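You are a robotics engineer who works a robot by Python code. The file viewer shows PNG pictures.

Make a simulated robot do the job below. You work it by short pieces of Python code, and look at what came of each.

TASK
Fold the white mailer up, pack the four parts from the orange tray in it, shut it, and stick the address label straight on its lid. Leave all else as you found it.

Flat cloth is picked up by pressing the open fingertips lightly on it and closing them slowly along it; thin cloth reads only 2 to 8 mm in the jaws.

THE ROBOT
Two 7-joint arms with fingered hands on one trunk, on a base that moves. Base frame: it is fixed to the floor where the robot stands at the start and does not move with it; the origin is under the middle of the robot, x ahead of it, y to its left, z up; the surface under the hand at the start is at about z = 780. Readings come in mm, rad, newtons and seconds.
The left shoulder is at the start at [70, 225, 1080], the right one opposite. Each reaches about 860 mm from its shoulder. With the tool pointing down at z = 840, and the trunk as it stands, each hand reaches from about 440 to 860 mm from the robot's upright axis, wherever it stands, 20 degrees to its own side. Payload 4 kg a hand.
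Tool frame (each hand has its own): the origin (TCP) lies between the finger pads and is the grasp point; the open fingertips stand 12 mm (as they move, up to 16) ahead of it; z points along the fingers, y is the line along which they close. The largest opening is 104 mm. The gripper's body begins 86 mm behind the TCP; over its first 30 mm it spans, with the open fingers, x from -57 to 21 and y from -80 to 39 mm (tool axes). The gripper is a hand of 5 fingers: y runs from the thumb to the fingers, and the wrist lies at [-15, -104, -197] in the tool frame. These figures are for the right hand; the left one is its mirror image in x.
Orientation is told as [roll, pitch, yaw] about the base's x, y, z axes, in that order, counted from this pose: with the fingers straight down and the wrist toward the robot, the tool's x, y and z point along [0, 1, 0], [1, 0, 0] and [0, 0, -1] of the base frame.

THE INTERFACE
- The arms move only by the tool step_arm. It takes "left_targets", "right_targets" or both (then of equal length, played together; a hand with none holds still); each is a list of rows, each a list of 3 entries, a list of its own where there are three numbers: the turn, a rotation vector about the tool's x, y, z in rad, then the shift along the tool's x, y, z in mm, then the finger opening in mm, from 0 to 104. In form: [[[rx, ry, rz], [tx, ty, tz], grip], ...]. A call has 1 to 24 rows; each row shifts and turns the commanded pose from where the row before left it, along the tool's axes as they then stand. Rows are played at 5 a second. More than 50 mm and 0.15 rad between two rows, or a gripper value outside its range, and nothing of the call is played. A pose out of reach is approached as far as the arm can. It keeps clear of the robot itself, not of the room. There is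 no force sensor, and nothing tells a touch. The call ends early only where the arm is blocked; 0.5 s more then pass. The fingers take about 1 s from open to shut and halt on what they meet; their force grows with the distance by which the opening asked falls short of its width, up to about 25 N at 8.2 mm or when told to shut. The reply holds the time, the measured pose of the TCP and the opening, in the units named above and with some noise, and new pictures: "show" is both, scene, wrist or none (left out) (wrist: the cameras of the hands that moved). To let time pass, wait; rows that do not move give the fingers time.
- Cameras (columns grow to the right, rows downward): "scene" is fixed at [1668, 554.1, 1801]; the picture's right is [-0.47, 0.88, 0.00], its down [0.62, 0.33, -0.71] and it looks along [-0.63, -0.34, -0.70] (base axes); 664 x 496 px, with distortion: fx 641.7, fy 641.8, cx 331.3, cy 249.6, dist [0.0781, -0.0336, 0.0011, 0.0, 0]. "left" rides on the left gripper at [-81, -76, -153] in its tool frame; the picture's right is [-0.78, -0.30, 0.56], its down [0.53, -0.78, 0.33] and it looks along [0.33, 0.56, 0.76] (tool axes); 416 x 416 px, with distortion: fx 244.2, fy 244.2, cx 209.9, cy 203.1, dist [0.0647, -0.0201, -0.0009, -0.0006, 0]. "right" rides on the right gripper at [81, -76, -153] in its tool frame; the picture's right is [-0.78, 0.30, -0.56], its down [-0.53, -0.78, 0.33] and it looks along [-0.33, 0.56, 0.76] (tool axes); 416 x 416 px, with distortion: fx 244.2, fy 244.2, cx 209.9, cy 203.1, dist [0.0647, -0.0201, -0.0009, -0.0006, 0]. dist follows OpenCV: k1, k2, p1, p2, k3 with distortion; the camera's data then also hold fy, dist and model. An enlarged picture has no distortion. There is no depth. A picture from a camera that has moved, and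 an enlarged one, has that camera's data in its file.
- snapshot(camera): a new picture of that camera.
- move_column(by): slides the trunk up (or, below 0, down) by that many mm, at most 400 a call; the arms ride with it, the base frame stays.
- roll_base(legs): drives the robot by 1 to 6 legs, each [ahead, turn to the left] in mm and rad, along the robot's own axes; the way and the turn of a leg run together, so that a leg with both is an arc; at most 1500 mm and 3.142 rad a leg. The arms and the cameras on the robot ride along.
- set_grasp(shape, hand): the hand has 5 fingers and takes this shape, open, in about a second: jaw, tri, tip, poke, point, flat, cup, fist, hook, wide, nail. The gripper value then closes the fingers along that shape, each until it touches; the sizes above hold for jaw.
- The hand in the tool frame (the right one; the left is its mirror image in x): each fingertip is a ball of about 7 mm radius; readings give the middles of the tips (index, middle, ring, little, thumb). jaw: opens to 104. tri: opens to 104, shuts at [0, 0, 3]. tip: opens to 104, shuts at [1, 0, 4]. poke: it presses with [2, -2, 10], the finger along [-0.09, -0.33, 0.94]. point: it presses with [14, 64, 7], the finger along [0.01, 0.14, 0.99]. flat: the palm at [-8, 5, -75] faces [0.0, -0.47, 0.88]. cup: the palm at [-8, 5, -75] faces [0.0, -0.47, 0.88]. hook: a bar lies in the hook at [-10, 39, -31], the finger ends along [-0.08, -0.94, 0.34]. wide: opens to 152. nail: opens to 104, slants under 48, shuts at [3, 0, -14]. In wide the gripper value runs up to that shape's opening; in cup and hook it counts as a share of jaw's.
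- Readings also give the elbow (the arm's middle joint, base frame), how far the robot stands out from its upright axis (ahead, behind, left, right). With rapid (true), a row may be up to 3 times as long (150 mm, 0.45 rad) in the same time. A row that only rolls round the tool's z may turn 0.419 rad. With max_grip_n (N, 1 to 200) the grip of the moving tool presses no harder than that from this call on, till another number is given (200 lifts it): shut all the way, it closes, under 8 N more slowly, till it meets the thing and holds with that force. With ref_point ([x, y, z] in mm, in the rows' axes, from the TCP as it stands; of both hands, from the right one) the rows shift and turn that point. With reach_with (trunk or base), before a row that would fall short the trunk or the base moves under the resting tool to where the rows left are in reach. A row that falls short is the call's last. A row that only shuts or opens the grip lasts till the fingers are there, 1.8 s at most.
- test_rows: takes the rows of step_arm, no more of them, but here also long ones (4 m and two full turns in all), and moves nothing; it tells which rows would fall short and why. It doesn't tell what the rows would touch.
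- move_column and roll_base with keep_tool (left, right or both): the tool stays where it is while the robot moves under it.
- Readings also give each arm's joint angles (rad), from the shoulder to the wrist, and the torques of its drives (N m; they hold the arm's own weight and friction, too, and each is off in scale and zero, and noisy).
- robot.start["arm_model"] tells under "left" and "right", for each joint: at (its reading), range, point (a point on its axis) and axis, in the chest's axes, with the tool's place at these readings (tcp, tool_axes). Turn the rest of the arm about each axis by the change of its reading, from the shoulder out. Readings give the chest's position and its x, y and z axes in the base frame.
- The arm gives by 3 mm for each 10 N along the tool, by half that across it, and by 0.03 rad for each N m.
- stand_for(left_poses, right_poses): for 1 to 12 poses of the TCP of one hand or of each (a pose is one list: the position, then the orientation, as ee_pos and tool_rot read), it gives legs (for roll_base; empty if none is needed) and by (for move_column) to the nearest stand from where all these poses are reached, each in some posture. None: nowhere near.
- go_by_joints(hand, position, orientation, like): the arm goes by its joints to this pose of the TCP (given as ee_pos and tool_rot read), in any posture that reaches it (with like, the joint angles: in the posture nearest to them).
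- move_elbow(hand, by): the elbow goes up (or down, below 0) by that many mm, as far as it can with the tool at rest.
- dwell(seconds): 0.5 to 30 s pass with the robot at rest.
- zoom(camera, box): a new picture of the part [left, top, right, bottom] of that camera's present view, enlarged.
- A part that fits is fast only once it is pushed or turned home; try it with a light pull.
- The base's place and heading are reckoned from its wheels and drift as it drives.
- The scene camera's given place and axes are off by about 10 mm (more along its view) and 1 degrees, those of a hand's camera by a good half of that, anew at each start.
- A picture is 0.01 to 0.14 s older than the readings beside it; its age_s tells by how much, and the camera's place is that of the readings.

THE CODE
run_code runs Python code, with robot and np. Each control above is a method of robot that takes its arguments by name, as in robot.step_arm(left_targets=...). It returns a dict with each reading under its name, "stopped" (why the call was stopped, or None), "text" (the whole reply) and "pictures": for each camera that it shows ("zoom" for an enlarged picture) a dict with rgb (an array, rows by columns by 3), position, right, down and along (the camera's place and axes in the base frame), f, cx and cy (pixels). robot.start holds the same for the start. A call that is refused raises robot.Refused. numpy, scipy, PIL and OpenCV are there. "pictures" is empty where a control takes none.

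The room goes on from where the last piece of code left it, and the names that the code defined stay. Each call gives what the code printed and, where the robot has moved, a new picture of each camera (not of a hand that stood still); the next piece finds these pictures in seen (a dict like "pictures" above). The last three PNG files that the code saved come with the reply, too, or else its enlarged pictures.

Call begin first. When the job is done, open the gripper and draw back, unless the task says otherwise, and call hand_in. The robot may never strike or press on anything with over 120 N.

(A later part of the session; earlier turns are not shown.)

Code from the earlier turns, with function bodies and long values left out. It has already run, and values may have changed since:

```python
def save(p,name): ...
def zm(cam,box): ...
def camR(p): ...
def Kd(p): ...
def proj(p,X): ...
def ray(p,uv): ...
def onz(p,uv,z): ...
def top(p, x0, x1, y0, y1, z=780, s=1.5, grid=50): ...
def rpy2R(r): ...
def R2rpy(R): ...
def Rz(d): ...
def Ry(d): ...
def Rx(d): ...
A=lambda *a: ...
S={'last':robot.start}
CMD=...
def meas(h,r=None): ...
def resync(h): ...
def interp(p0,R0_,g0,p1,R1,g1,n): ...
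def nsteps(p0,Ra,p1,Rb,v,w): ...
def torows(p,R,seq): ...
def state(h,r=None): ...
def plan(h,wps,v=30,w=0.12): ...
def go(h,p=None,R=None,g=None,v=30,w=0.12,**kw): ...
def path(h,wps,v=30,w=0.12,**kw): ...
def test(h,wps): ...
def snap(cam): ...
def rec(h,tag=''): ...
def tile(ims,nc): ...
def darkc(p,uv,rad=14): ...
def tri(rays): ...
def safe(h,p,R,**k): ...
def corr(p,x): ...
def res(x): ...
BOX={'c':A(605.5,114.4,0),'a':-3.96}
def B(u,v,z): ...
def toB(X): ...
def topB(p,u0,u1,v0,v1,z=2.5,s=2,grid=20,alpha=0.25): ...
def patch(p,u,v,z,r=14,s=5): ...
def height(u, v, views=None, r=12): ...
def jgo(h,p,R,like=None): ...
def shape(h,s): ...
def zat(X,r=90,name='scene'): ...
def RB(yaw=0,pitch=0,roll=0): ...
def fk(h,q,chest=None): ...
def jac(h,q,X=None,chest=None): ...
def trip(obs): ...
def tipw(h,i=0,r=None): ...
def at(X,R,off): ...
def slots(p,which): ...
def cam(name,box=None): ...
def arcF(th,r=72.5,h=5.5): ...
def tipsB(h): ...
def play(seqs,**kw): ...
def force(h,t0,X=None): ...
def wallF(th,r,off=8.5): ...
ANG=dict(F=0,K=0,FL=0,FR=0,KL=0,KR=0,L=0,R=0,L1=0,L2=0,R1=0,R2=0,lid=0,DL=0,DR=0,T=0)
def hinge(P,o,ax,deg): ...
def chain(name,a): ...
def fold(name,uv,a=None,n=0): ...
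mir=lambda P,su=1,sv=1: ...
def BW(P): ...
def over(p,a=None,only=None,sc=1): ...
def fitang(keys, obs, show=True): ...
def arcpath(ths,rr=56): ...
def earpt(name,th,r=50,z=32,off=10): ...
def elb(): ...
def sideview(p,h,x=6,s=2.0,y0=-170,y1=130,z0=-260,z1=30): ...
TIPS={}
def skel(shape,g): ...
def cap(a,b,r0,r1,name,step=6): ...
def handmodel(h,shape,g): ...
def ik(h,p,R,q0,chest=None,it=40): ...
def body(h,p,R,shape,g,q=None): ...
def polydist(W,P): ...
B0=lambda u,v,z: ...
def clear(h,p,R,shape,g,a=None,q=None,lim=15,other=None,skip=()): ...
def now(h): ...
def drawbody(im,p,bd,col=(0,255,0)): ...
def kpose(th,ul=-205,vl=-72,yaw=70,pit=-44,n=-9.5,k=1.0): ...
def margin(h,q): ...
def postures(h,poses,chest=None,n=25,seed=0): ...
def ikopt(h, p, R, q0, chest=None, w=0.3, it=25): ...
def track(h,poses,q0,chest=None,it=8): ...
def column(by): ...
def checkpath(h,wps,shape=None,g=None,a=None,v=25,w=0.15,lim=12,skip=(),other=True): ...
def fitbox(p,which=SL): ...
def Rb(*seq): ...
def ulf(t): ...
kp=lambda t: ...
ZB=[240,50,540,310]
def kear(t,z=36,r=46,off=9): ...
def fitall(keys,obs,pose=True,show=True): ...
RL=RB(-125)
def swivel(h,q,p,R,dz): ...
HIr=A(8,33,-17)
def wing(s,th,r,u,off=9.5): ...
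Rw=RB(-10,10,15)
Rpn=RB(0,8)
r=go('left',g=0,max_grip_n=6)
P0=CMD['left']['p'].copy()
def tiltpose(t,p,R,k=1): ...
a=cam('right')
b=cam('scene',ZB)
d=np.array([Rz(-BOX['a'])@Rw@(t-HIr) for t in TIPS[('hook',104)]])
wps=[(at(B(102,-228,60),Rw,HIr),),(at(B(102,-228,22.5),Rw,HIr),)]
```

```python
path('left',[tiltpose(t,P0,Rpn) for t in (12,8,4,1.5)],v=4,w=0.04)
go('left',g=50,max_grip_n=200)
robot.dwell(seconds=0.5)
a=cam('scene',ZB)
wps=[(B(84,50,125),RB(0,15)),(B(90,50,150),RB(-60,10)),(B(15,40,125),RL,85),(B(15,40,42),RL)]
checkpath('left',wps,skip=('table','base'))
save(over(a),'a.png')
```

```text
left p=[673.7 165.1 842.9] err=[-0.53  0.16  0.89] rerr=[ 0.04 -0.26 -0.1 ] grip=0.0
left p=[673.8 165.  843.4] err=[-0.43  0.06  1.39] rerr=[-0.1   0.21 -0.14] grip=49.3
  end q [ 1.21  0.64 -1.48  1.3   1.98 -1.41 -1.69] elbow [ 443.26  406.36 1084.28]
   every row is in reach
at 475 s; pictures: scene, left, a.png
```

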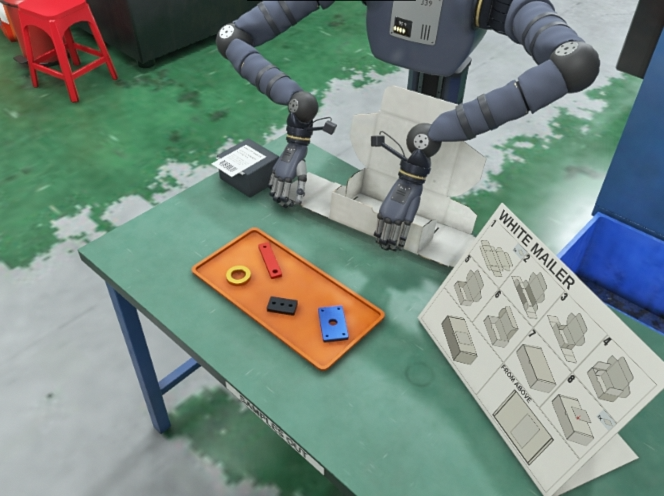

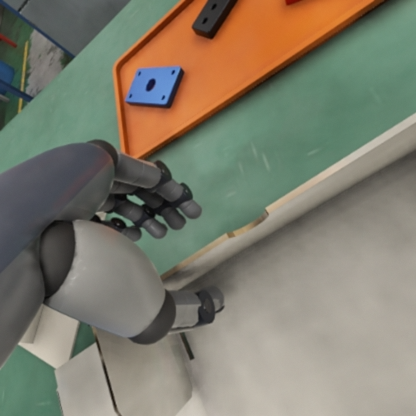

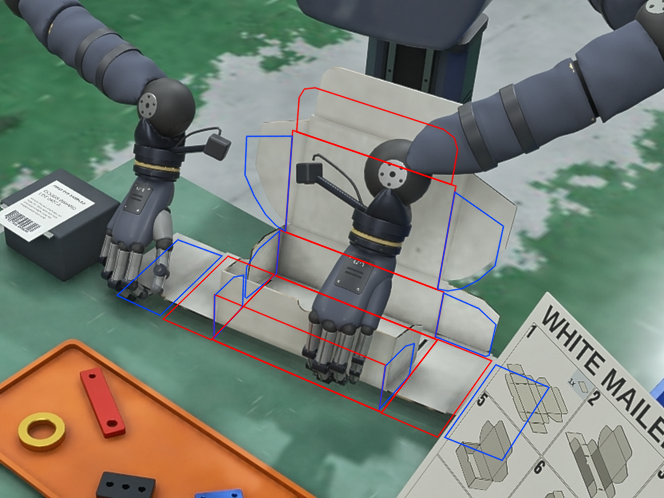

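```python
BOX['t']=10.5
def BW(P):
    P=np.asarray(P,float)
    if BOX.get('t',0): o=A(-78,0,0); P=(P-o)@Ry(-BOX['t']).T+o
    return P@Rz(BOX['a']).T+BOX['c']+A(0,0,780)
save(over(a,dict(ANG,K=83)),'a.png')
wps=[(B(70,50,140),RB(0,12)),(B(70,50,170),RB(-60,10)),(B(5,40,150),RL,80),(B(8,40,50),RL)]
checkpath('left',wps,skip=('table','base'),a=dict(ANG,K=83))
```

```text
2/24 [ 72.  50. 101.] F:th3=10
  end q [ 1.23  0.66 -1.49  1.35  1.99 -1.4  -1.66] elbow [ 440.33  413.28 1089.8 ]
   every row is in reach
at 475 s; pictures: scene, a.png
```

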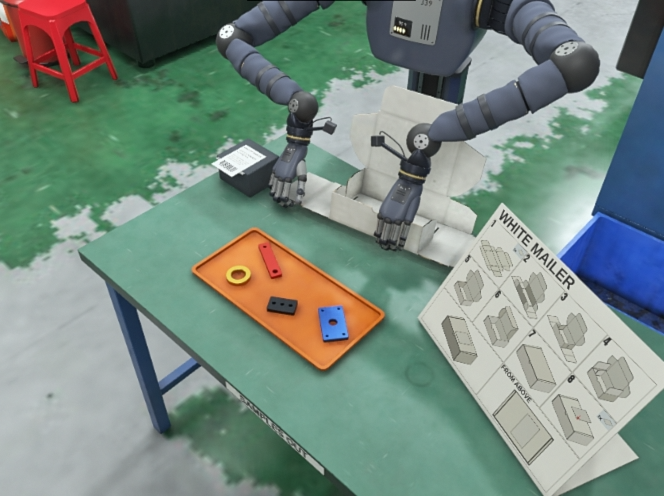

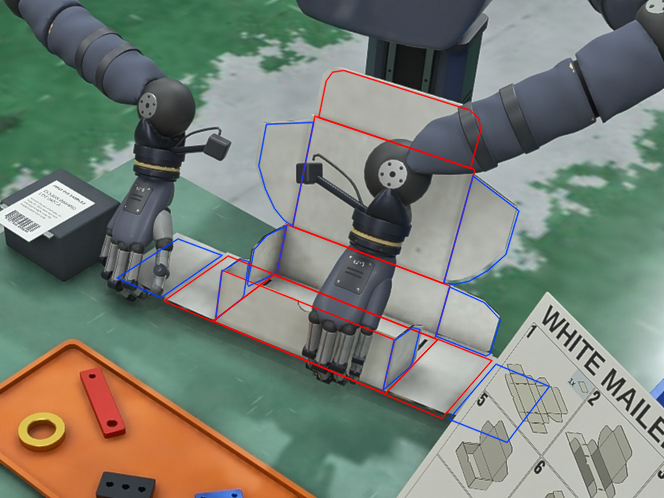

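```python
print(state('left'), state('right'))
wps=[(B(73,50,140),RB(0,12)),(B(70,50,170),RB(-60,10)),(B(5,40,150),RL,80),(B(8,40,50),RL)]
path('left',wps,v=18); elb()
tl=S['last']['left_joint torques']
path('left',[(B(12,40,25),),(B(14,40,5),)],v=4); print(force('left',tl))
BOX['t']=0; ANG.update(R=15,K=84)
a=cam('scene',ZB); b=cam('left'); c=cam('right')
save(tile([over(a),over(b,sc=1.2),over(c,sc=1.2)],2),'a.png')
```

```text
left p=[673.8 165.  843.4] err=[-0.43  0.06  1.39] rerr=[-0.1   0.21 -0.14] grip=49.3 right p=[ 602.9 -105.5  790. ] err=[-1.59  0.71 -0.02] rerr=[-0.3  -0.31  0.26] grip=39.9
left p=[606.1 158.9 829.7] err=[-1.19 -0.33 -0.3 ] rerr=[ 0.09 -0.07 -0.23] grip=79.6
elbows [449.8, 413.9, 1125.3] [393.4, -430.0, 1028.6] 
 qL [1.375, 0.663, -1.73, 1.365, 2.145, -1.299, -1.719] qR [0.946, 0.742, -1.429, 1.957, 0.56, -1.22, 1.656]
left p=[613.6 157.9 793.4] err=[ 0.32 -0.95  8.4 ] rerr=[-0.32 -0.03 -0.35] grip=79.6
[-2.29  1.76 17.31]
at 485 s; pictures: scene, left, a.png
```

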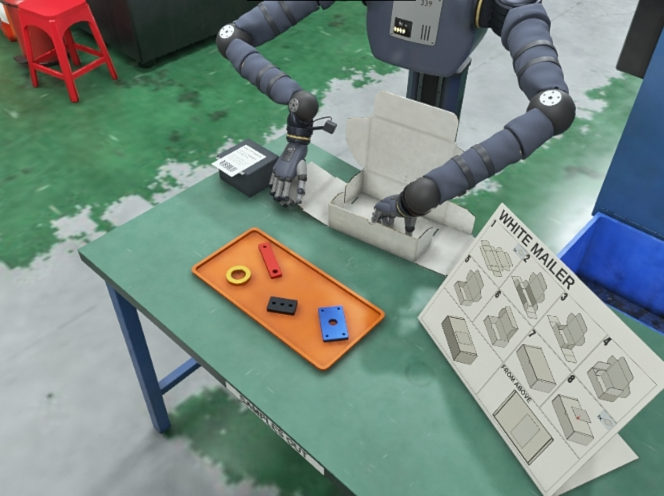

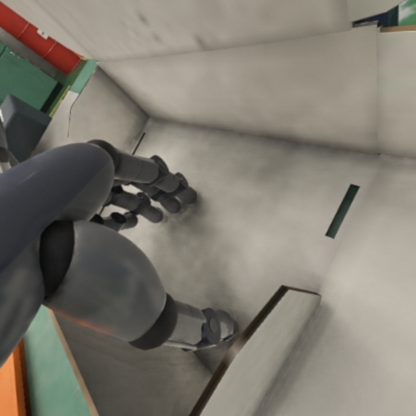

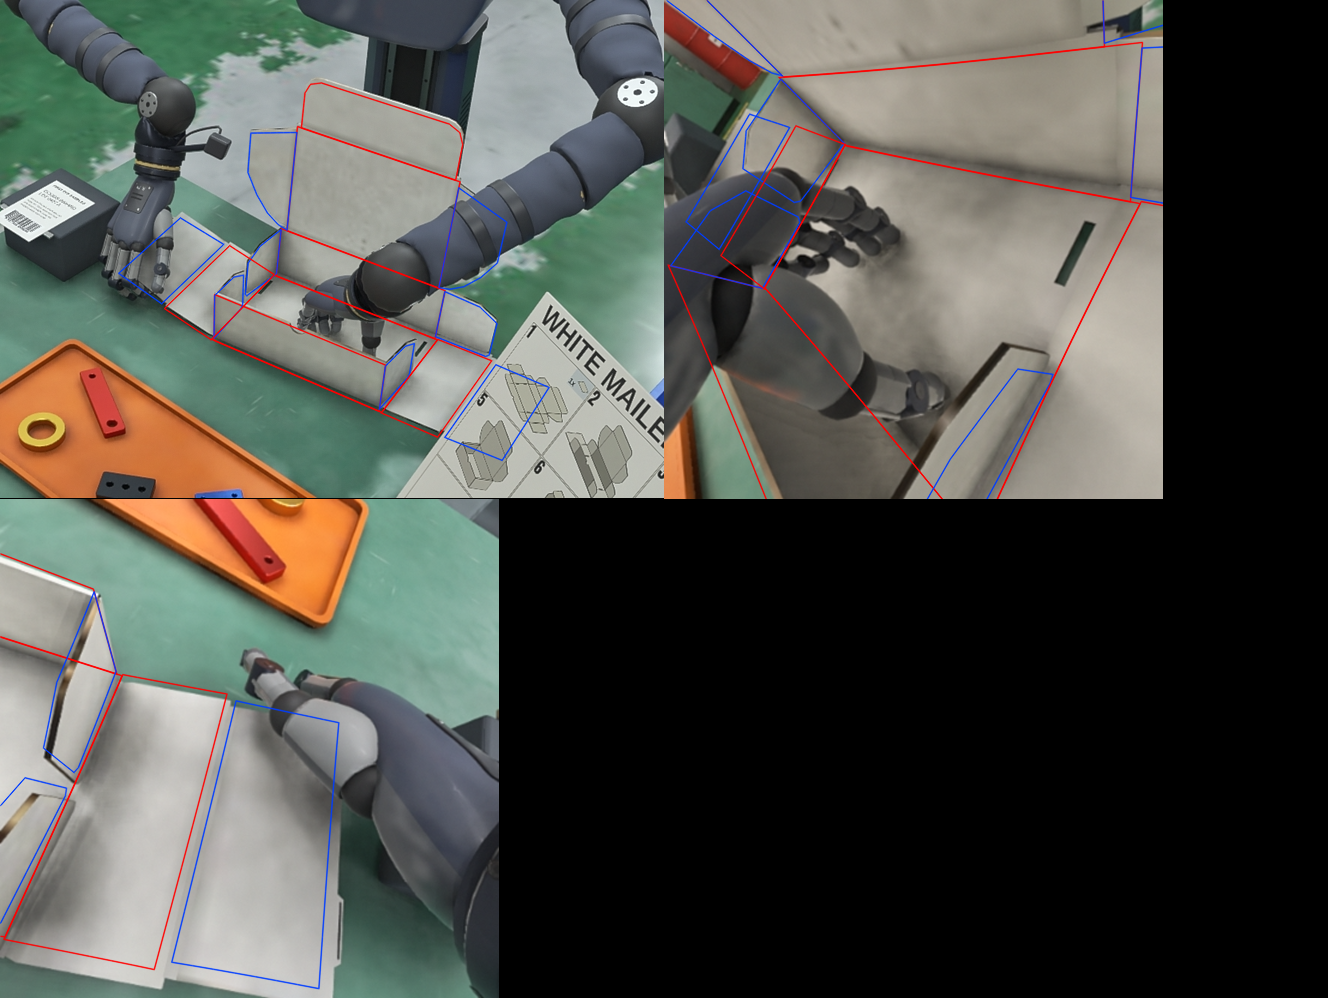

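```python
fitall(['R','K','KR','FR'],[(c,'R',(77.5,-192.5),1.5,(232/1.2,197/1.2)),(c,'R',(-77.5,-192.5),1.5,(163/1.2,489/1.2)),(c,'F',(150,-116),0,(97/1.2,95/1.2)),
 (b,'base',(-40.6,112.3),1.5,darkc(b,(342,211),32)),(a,'L',(77.5,192.5),1.5,(440,433)),(a,'DR',(-269,-171.5),1.5,(251,129)),(c,'KR',(-132,-188),0,(36/1.2,295/1.2)),(c,'FR',(132,-188),0,(47/1.2,258/1.2))])
print(tipsB('right'))
uW=56; tr=S['last']['right_joint torques']; ims=[]
for seg in ([(20,112),(25,114),(30,115),(38,116)],[(46,118),(54,119),(62,121)]):
    r=path('right',[(at(B(*wing(-1,t,rr,uW)),Rw,HIr),) for t,rr in seg],v=5,quiet=True); t=seg[-1][0]
    print(t,tipsB('right')[0],force('right',tr,tipw('right',0)),force('left',tl))
    ims+=[over(zat(B(0,-150,70),130),dict(ANG,R=t)),over(cam('right'),dict(ANG,R=t),sc=1.2)]
save(tile(ims,2),'a.png'); elb()
```

```text
box [591.05 115.73] -3.02 {'R': 18.1, 'K': 82.2, 'KR': 84.1, 'FR': 89.0} res mm [-1.5 -0.8 -2.1 -3.1  0.6  2.5  1.5  0.6 -3.1 -2.9 -1.4 -0.4 -0.4  1.3 -0.2  0.7]
[[  59.26 -223.1    23.01]
 [  57.63 -239.86   10.57]
 [  48.5  -256.73   12.11]
 [  38.36 -276.79   23.22]
 [  84.74 -194.31   55.08]]
38 [  54.99 -215.15   65.76] [-1.32 -1.01  1.44] [-2.56  1.52 17.41]
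62 [  52.8  -183.96  104.56] [-0.76 -0.61  0.33] [-2.08  1.28 17.45]
elbows [453.8, 398.1, 1102.4] [426.4, -408.7, 1052.2] 
 qL [1.312, 0.609, -1.745, 1.251, 2.154, -1.276, -1.806] qR [1.079, 0.649, -1.36, 2.046, 0.698, -1.443, 1.688]
at 492 s; pictures: scene, right, a.png
```

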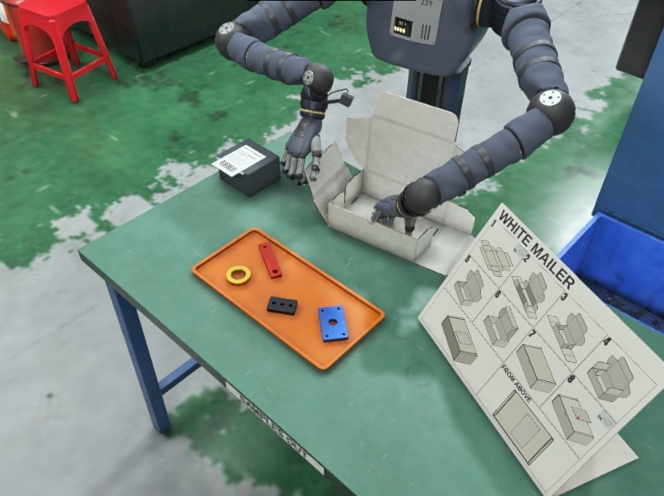

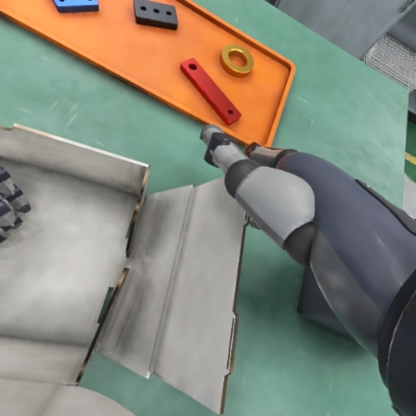

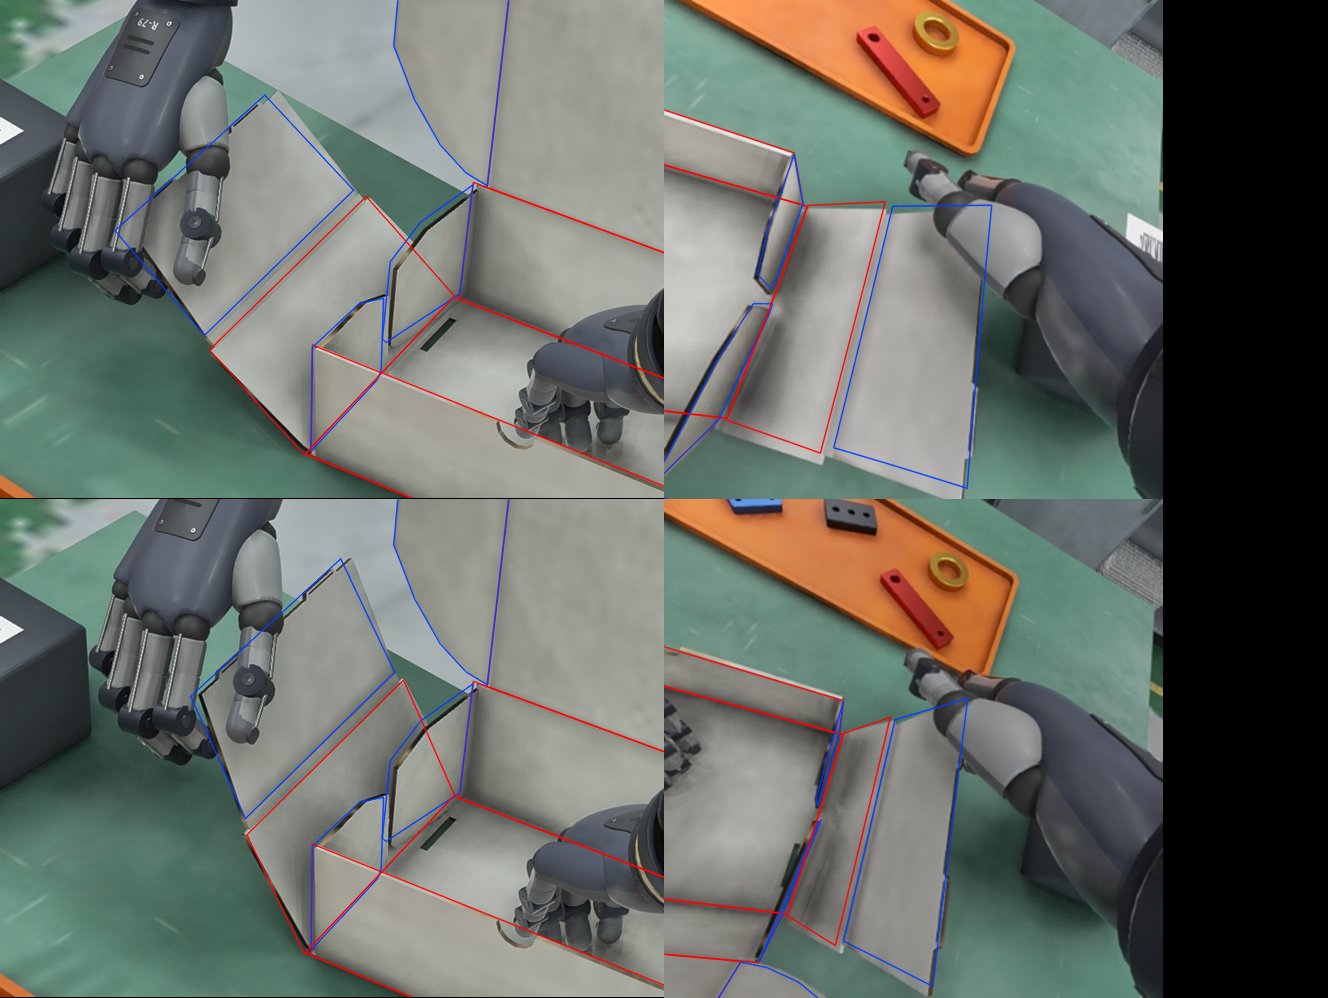

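```python
ims=[]
print(clear('right',at(B(*wing(-1,94,126,uW)),Rw,HIr),Rw,'hook',104,dict(ANG,R=90,R1=5,K=90),S['last']['right_joint angles'],other=now('left')))
r=path('right',[(at(B(*wing(-1,t,rr,uW)),Rw,HIr),) for t,rr in [(70,123),(78,124),(86,125),(93,126)]],v=5)
robot.dwell(seconds=2)
ims+=[over(zat(B(0,-130,80),130),dict(ANG,R=90)),over(cam('right'),dict(ANG,R=90),sc=1.2)]
r=path('right',[(at(B(*wing(-1,t,rr,uW)),Rw,HIr),) for t,rr in [(82,125),(70,124),(58,124),(46,125)]],v=7)
robot.dwell(seconds=1)
a=zat(B(0,-130,80),130); c=cam('right')
ims+=[over(a,dict(ANG,R=60)),over(c,dict(ANG,R=60),sc=1.2)]
save(tile(ims,2),'a.png'); elb()
```

```text
R2:idx3=-3
right p=[603.7  -3.6 897.4] err=[-1.33  0.63  2.06] rerr=[-0.2  -0.16  0.3 ] grip=39.9
right p=[597.4 -93.9 853.6] err=[-2.84  0.98  1.26] rerr=[-0.2  -0.16  0.42] grip=40.1
elbows [455.1, 400.0, 1101.5] [408.7, -432.1, 1052.2] 
 qL [1.319, 0.609, -1.747, 1.255, 2.15, -1.278, -1.798] qR [1.045, 0.737, -1.367, 2.063, 0.682, -1.37, 1.656]
at 502 s; pictures: scene, right, left, a.png
```

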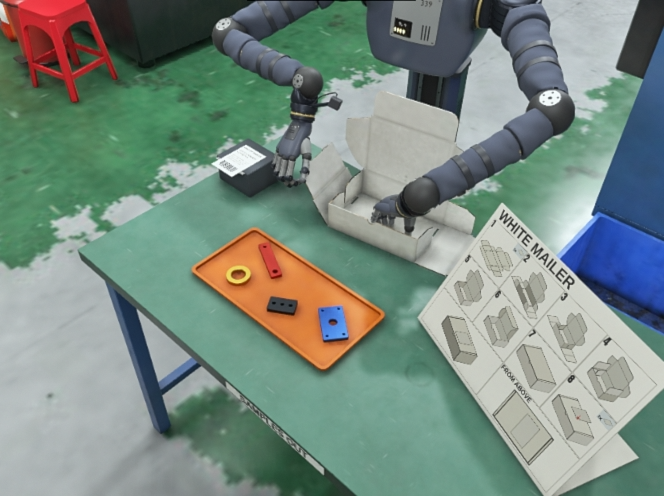

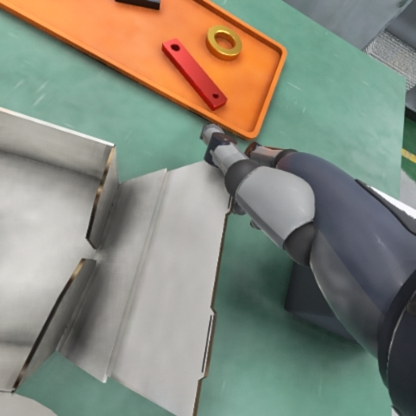

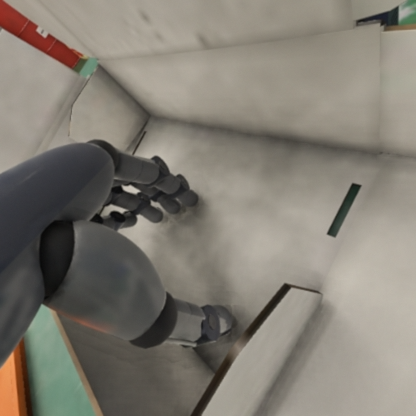

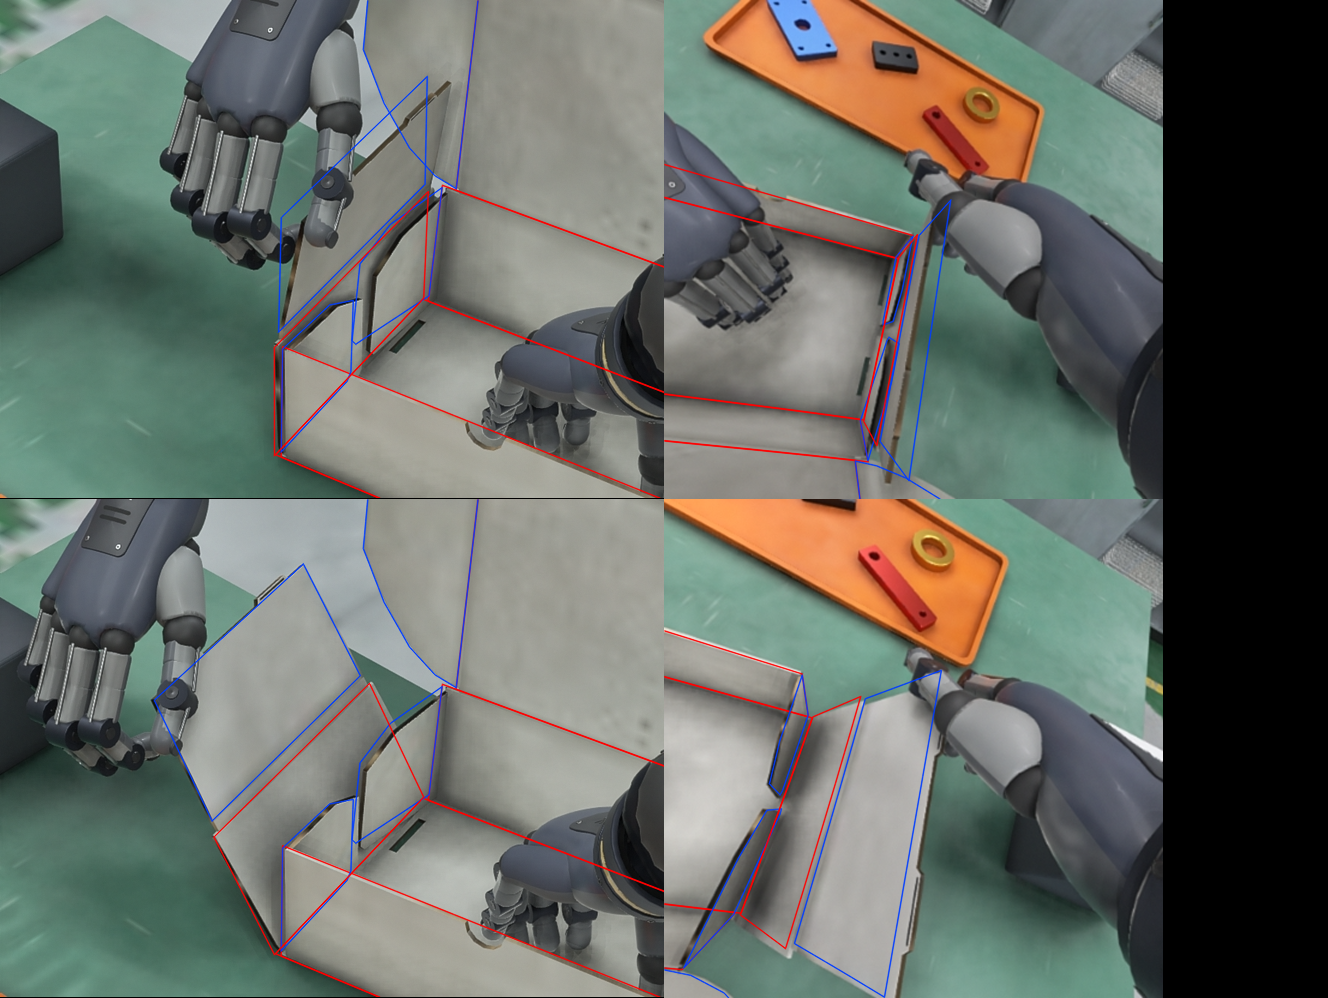

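```python
ANG.update(R=60,K=84,KR=88)
def jawtip(h,g,i=1):
    F,T=skel('jaw',g); t=(F[i][3] if i<4 else T[3]).copy()
    if h=='left': t[0]*=-1
    return t
def rollpose(side,al,be,s,g,pit,u=4,roll=15,extra=0):
    h='right' if side=='R' else 'left'; sg=-1 if side=='R' else 1
    a=dict(ANG); a.update({side:al,side+'1':be/2,side+'2':be/2})
    X=BW(fold(side+'2',[(u,sg*(199.7+s))],a,-(8.5-extra)))[0]
    R=RB(-sg*90,pit,-sg*roll); return at(X,R,jawtip(h,g)),R,a
def thumbgap(side,be,s,pit,roll=15):
    # opening at which the thumb just touches the outer wall
    h='right' if side=='R' else 'left'
    for g in np.arange(104,0,-1.):
        p,R,a=rollpose(side,90,be,s,g,pit,roll=roll)
        if abs(toB(p+R@jawtip(h,g,4))[1])<=129.5: return g
    return 0
RP=[(52,0,58,104,-28),(60,0,58,104,-28),(70,0,58,104,-26),(80,0,56,104,-24),(90,4,54,104,-22),(90,20,52,104,-18),(90,40,50,104,-13),(90,60,50,104,-8),(90,80,50,100,-3),(90,100,50,80,0),(90,115,50,62,0)]
for be in (130,145,160,170,180): RP.append((90,be,48,thumbgap('R',be,48,0),0))
q=np.array([1.0,0.6,-1.2,1.7,1.7,-1.2,-0.3])
for al,be,s,g,pit in RP:
    p,R,a=rollpose('R',al,be,s,g,pit); q,e=ikopt('right',p,R,q)
    print(al,be,g,toB(p).round(),round(margin('right',q),2),fk('right',q)[2][3].round(),clear('right',p,R,'jaw',g,dict(a,K=90),q,lim=10,other=now('left')))
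```

```text
52 0 104 [  -6. -267.   83.] 0.68 [ 340. -450.  994.] R2:mid3=-7 block:th3=-4
60 0 104 [  -6. -251.   95.] 0.67 [ 343. -441.  985.] R2:mid3=-6 block:th3=13
70 0 104 [  -6. -231.  109.] 0.69 [ 353. -433.  985.] R2:mid3=-4
80 0 104 [  -6. -208.  116.] 0.71 [ 366. -424.  987.] R2:mid3=-2
90 4 104 [  -6. -181.  120.] 0.74 [ 380. -410.  988.] R2:ring3=-1
90 20 104 [  -6. -167.  122.] 0.75 [ 395. -402.  996.] R2:ring3=-2
90 40 104 [  -6. -150.  118.] 0.76 [ 412. -392. 1008.] R2:ring3=-2
90 60 104 [  -6. -136.  112.] 0.77 [ 428. -379. 1020.] R2:ring3=-2
90 80 100 [  -6. -124.  101.] 0.77 [ 443. -365. 1030.] R2:ring3=-1
90 100 80 [  -6. -110.   86.] 0.78 [ 453. -349. 1034.] R2:ring3=-1
90 115 62 [  -6. -103.   72.] 0.8 [ 453. -342. 1027.] R2:ring3=-1
90 130 43.0 [ -6. -99.  60.] 0.81 [ 451. -338. 1022.] FR:th3=6 KR:th3=1 R:th3=-0 R2:mid3=0
90 145 36.0 [  -6. -103.   49.] 0.82 [ 448. -340. 1018.] FR:th3=6 KR:th3=1 R:th3=0 R2:mid3=0
90 160 26.0 [  -6. -108.   40.] 0.82 [ 445. -342. 1015.] FR:th3=6 KR:th3=1 R:th3=0 R2:mid3=-0
90 170 19.0 [  -6. -112.   36.] 0.83 [ 443. -344. 1013.] FR:th3=6 KR:th3=1 R:th3=0 R2:mid3=0
90 180 11.0 [  -6. -116.   33.] 0.84 [ 442. -347. 1013.] FR:mid3=5 KR:th3=1 R:th3=-0 R2:idx3=-0
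at 502 s; pictures: none, as the robot has not moved
```

```python
RP[:5]=[(52,0,62,90,-12),(60,0,62,90,-14),(70,0,60,96,-18),(80,0,57,104,-22),(90,4,54,104,-22)]
for al,be,s,g,pit in RP[:5]:
    p,R,a=rollpose('R',al,be,s,g,pit); print(al,be,g,toB(p).round(),clear('right',p,R,'jaw',g,dict(a,K=90),lim=10))
p1,R1,_=rollpose('R',*RP[0])
wps=[(CMD['right']['p']+Rz(BOX['a'])@A(30,-8,0),),(CMD['right']['p']+Rz(BOX['a'])@A(35,-40,100),)]
checkpath('right',wps); path('right',wps,v=15)
shape('right','jaw')
wps=[(p1+Rz(BOX['a'])@A(20,-25,85),RB(40,-5,15),90),(p1+Rz(BOX['a'])@A(0,-20,70),R1),(p1+Rz(BOX['a'])@A(0,-14,15),R1),(p1,R1)]
checkpath('right',wps)
```

```text
52 0 90 [  -6. -266.  104.] R2:mid3=-8 block:th3=13
60 0 90 [  -6. -250.  114.] R2:mid3=-7
70 0 96 [  -6. -230.  120.] R2:mid3=-6
80 0 104 [  -6. -209.  119.] R2:mid3=-2
90 4 104 [  -6. -181.  120.] R2:ring3=-1
  1/7 [  35. -214.   72.] R2:th2=0
  2/7 [  50. -218.   72.] R2:th1=10
  end q [ 1.25  0.84 -1.26  2.04  0.98 -1.42  1.5 ] elbow [ 407.39 -456.43 1109.11]
   every row is in reach
right p=[ 631.2 -134.   954.4] err=[-1.88  2.67  2.06] rerr=[-0.2  -0.16  0.3 ] grip=40.1
jaw 94.4 [[6.0, 57.2, 3.0], [-10.4, 55.6, 2.6], [-26.9, 56.1, 0.2], [-44.3, 56.6, -19.2], [5.3, -55.7, 3.3]]
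  16/17 [  -6. -280.  119.] block:th3=26
  17/17 [  -6. -266.  104.] R2:mid2=7 block:th3=13
  end q [ 0.96  0.88 -1.11  1.61  2.04 -1.23 -0.97] elbow [ 371.05 -465.88 1056.56]
   every row is in reach
at 505 s; pictures: scene, right
```

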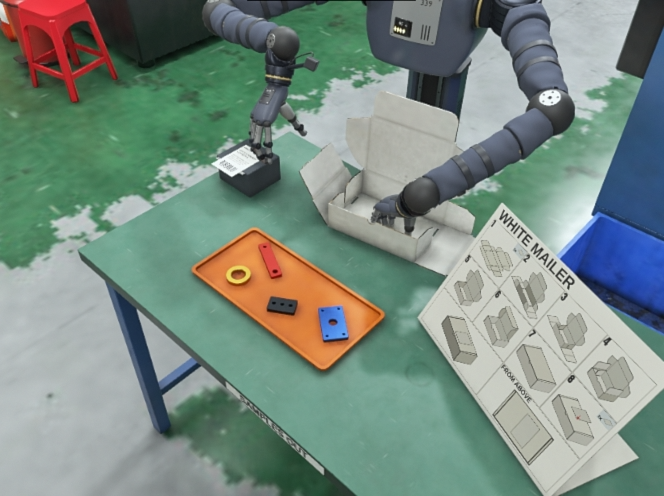

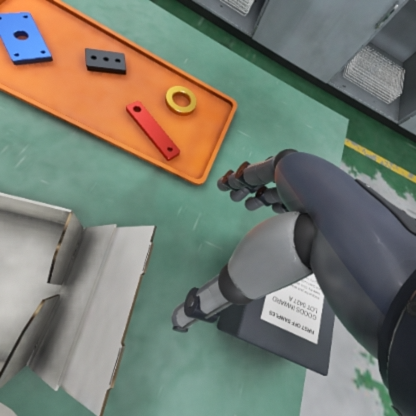

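```python
path('right',wps,v=18); elb()
def rp(side,rows): 
    out=[]
    for row in rows:
        p,R,a=rollpose(side,*row); out.append((p,R,row[3]))
    return out
def look(side,al,be,ims,r=120):
    a=dict(ANG); a.update({side:al,side+'1':be/2,side+'2':be/2}); sg=-1 if side=='R' else 1
    ims+=[over(zat(B(0,sg*100,70),r),a,['F','K',side,side+'2','F'+side,'K'+side]),over(cam('right' if side=='R' else 'left'),a,[side,side+'2'],sc=1.2)]
tr=S['last']['right_joint torques']; ims=[]
r=path('right',rp('R',RP[1:6]),v=6,w=0.05); print(force('right',tr,tipw('right',1))); look('R',90,20,ims)
r=path('right',rp('R',RP[6:8]),v=4,w=0.05); print(force('right',tr,tipw('right',1)),r['right_fingertips']); look('R',90,60,ims)
save(tile(ims,2),'a.png')
```

```text
right p=[ 570.2 -148.   883.8] err=[-1.24  1.61 -0.27] rerr=[-0.2   0.02  0.12] grip=93.5
elbows [454.6, 396.9, 1104.1] [373.4, -466.1, 1058.0] 
 qL [1.318, 0.607, -1.747, 1.253, 2.15, -1.276, -1.799] qR [0.974, 0.876, -1.127, 1.613, 2.044, -1.225, -0.963]
right p=[575.8 -49.3 902.8] err=[-0.88  1.08  1.29] rerr=[-0.02 -0.21  0.05] grip=99.5
[-0.11 -3.12  0.38]
right p=[576.6 -19.8 891.6] err=[-1.68  0.19  0.07] rerr=[-0.1  -0.1   0.16] grip=99.5
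[-0.93 -4.38  2.92] [[6.0, 57.7, 3.0], [-10.7, 59.0, 3.7], [-28.0, 60.1, -0.2], [-42.8, 57.2, -20.0], [1.4, -60.2, 0.6]]
at 517 s; pictures: scene, right, a.png
```

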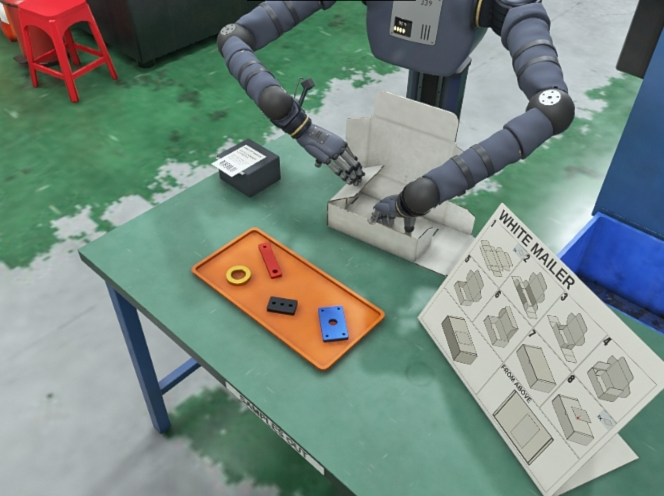

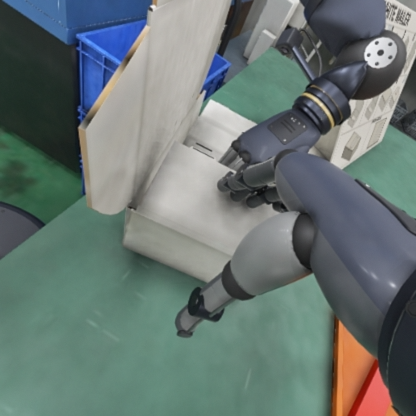

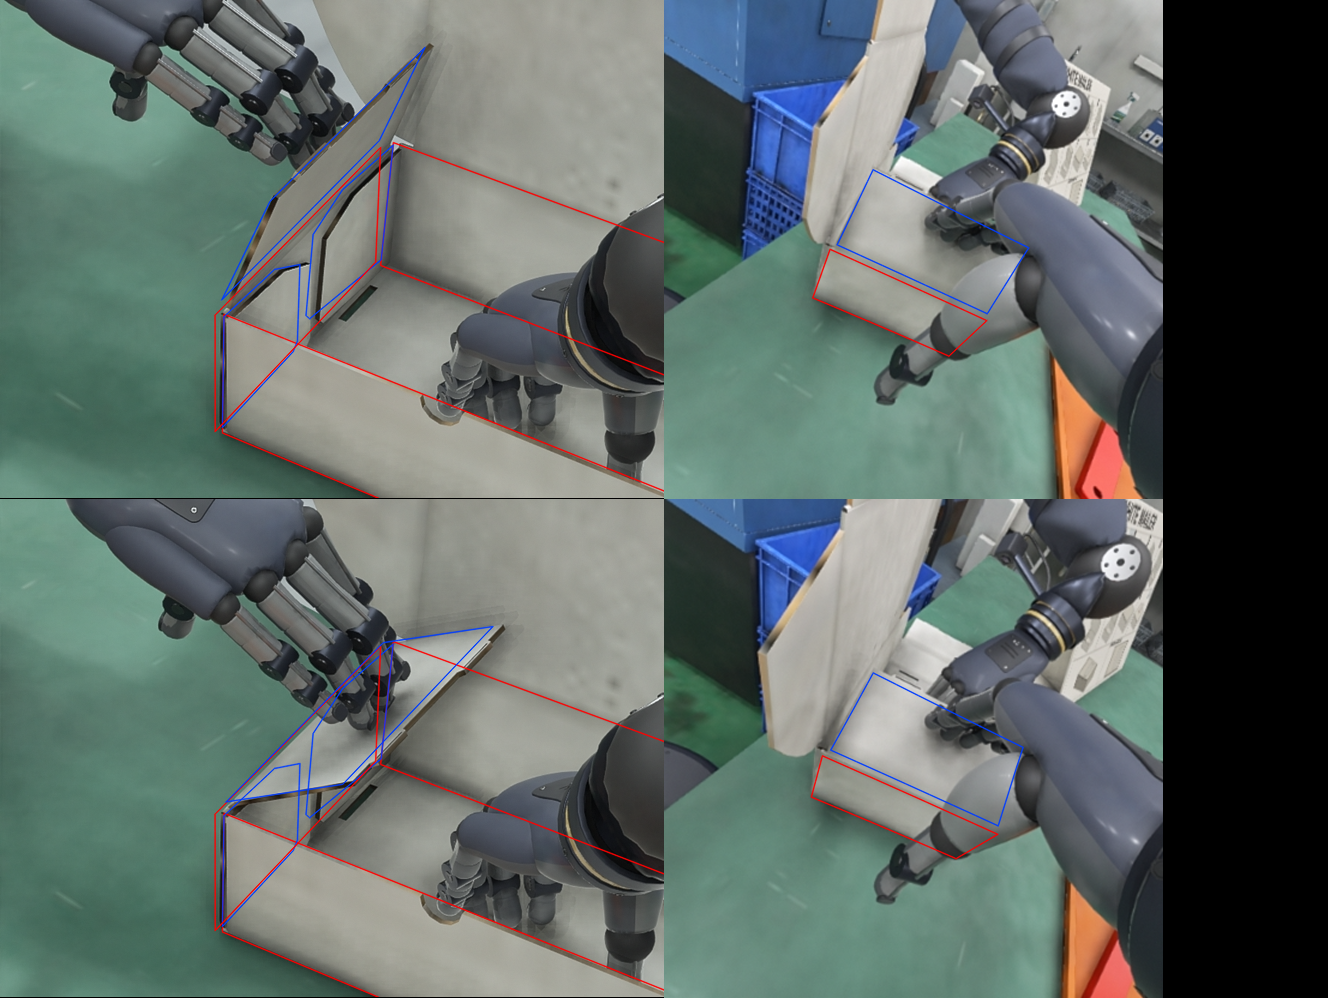

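```python
BOX['c']=B(-0.5,1.5,-780)
ims=[]
r=path('right',rp('R',[RP[8],(90,88,50,92,-1)]),v=4,w=0.05); print(force('right',tr,tipw('right',1)))
ims+=[zat(B(60,-95,70),55)]
r=path('right',rp('R',[RP[9]]),v=3,w=0.05); print(force('right',tr,tipw('right',1)),r['right_fingertips'])
ims+=[zat(B(60,-95,70),55),zat(B(-60,-95,70),55),cam('left',[0,20,200,220])]
save(tile(ims,2),'a.png')
```

```text
right p=[576.7   1.  875.9] err=[-2.13  1.22  0.2 ] rerr=[-0.04 -0.27  0.17] grip=92.4
[-0.61 -1.43  1.55]
right p=[579.    7.2 865.4] err=[-0.23 -0.23 -0.13] rerr=[-0.12 -0.15  0.17] grip=76.7
[-0.81 -2.76  3.27] [[6.1, 45.8, 4.4], [-10.5, 46.9, 3.3], [-26.9, 48.0, -0.2], [-43.1, 49.5, -15.3], [-0.5, -46.8, 3.0]]
at 520 s; pictures: scene, right, a.png
```

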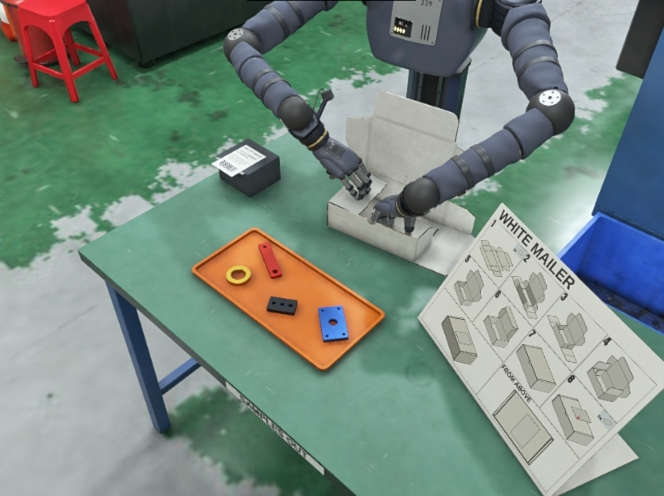

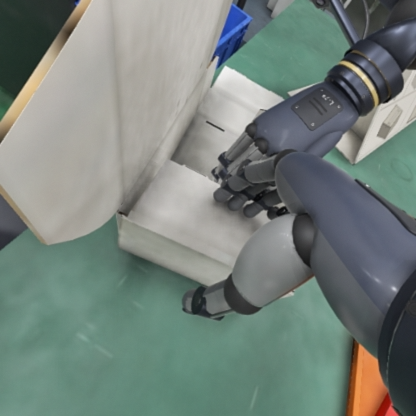

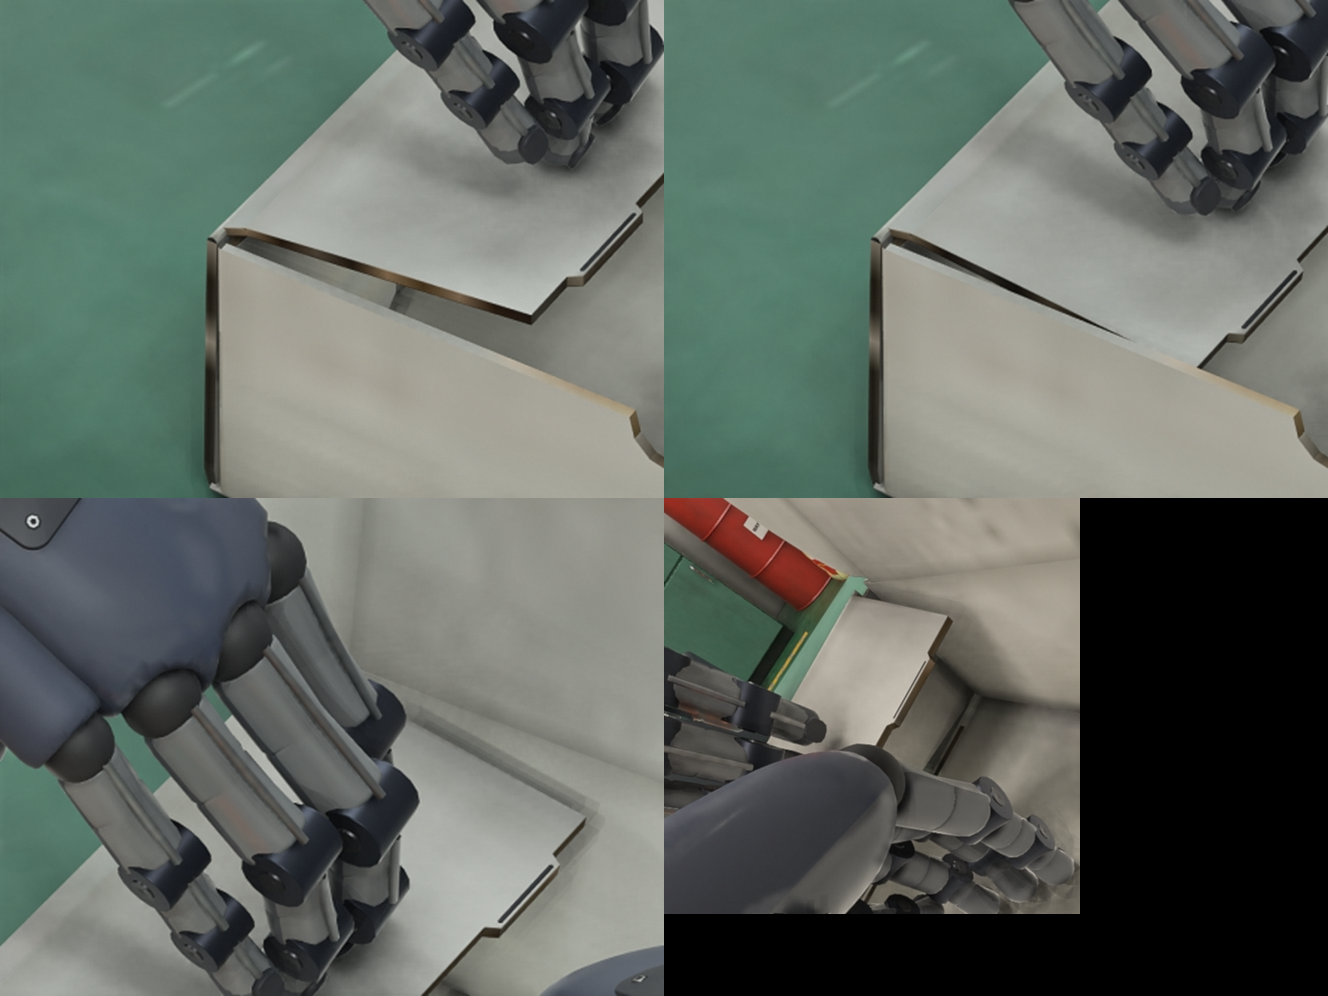

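```python
ims=[]
for rows in (RP[10:12],RP[12:13],RP[13:14]):
    r=path('right',rp('R',rows),v=4,w=0.05); print(rows[-1],force('right',tr,tipw('right',1)),tipsB('right')[[0,1,2,4]].ravel())
    be=rows[-1][1]; a=dict(ANG,R=90,R1=be/2,R2=be/2)
    ims+=[over(zat(B(0,-100,45),75),a,['R','R2']),over(cam('left',[20,30,200,210]),a,['R2'],sc=1.2)]
    if r['stopped']: break
save(tile(ims,2),'a.png')
```

```text
right p=[579.2  19.4 841.7] err=[-0.6   1.2   1.79] rerr=[-0.13 -0.27  0.17] grip=42.4
(90, 130, 48, np.float64(43.0), 0) [-0.65 -3.38  4.54] [ -13.17  -72.54   60.03    3.86  -69.9    56.38   20.06  -69.36   54.7    -7.6  -124.93   59.85]
right p=[578.8  15.8 829.3] err=[-0.79  1.59  0.37] rerr=[-0.12 -0.15  0.29] grip=38.2
(90, 145, 48, np.float64(36.0), 0) [-0.93 -2.38  4.4 ] [ -12.67  -79.17   47.35    3.19  -75.5    42.83   19.78  -72.92   42.25   -8.36 -124.35   48.01]
right p=[577.2  11.4 821.7] err=[-2.13  2.19  1.44] rerr=[-0.12 -0.15  0.17] grip=32.7
(90, 160, 48, np.float64(26.0), 0) [0.26 0.29 1.81] [ -14.93  -84.34   40.1     1.83  -82.5    35.04   18.47  -77.45   34.65   -9.19 -125.62   39.53]
at 525 s; pictures: scene, right, a.png
```

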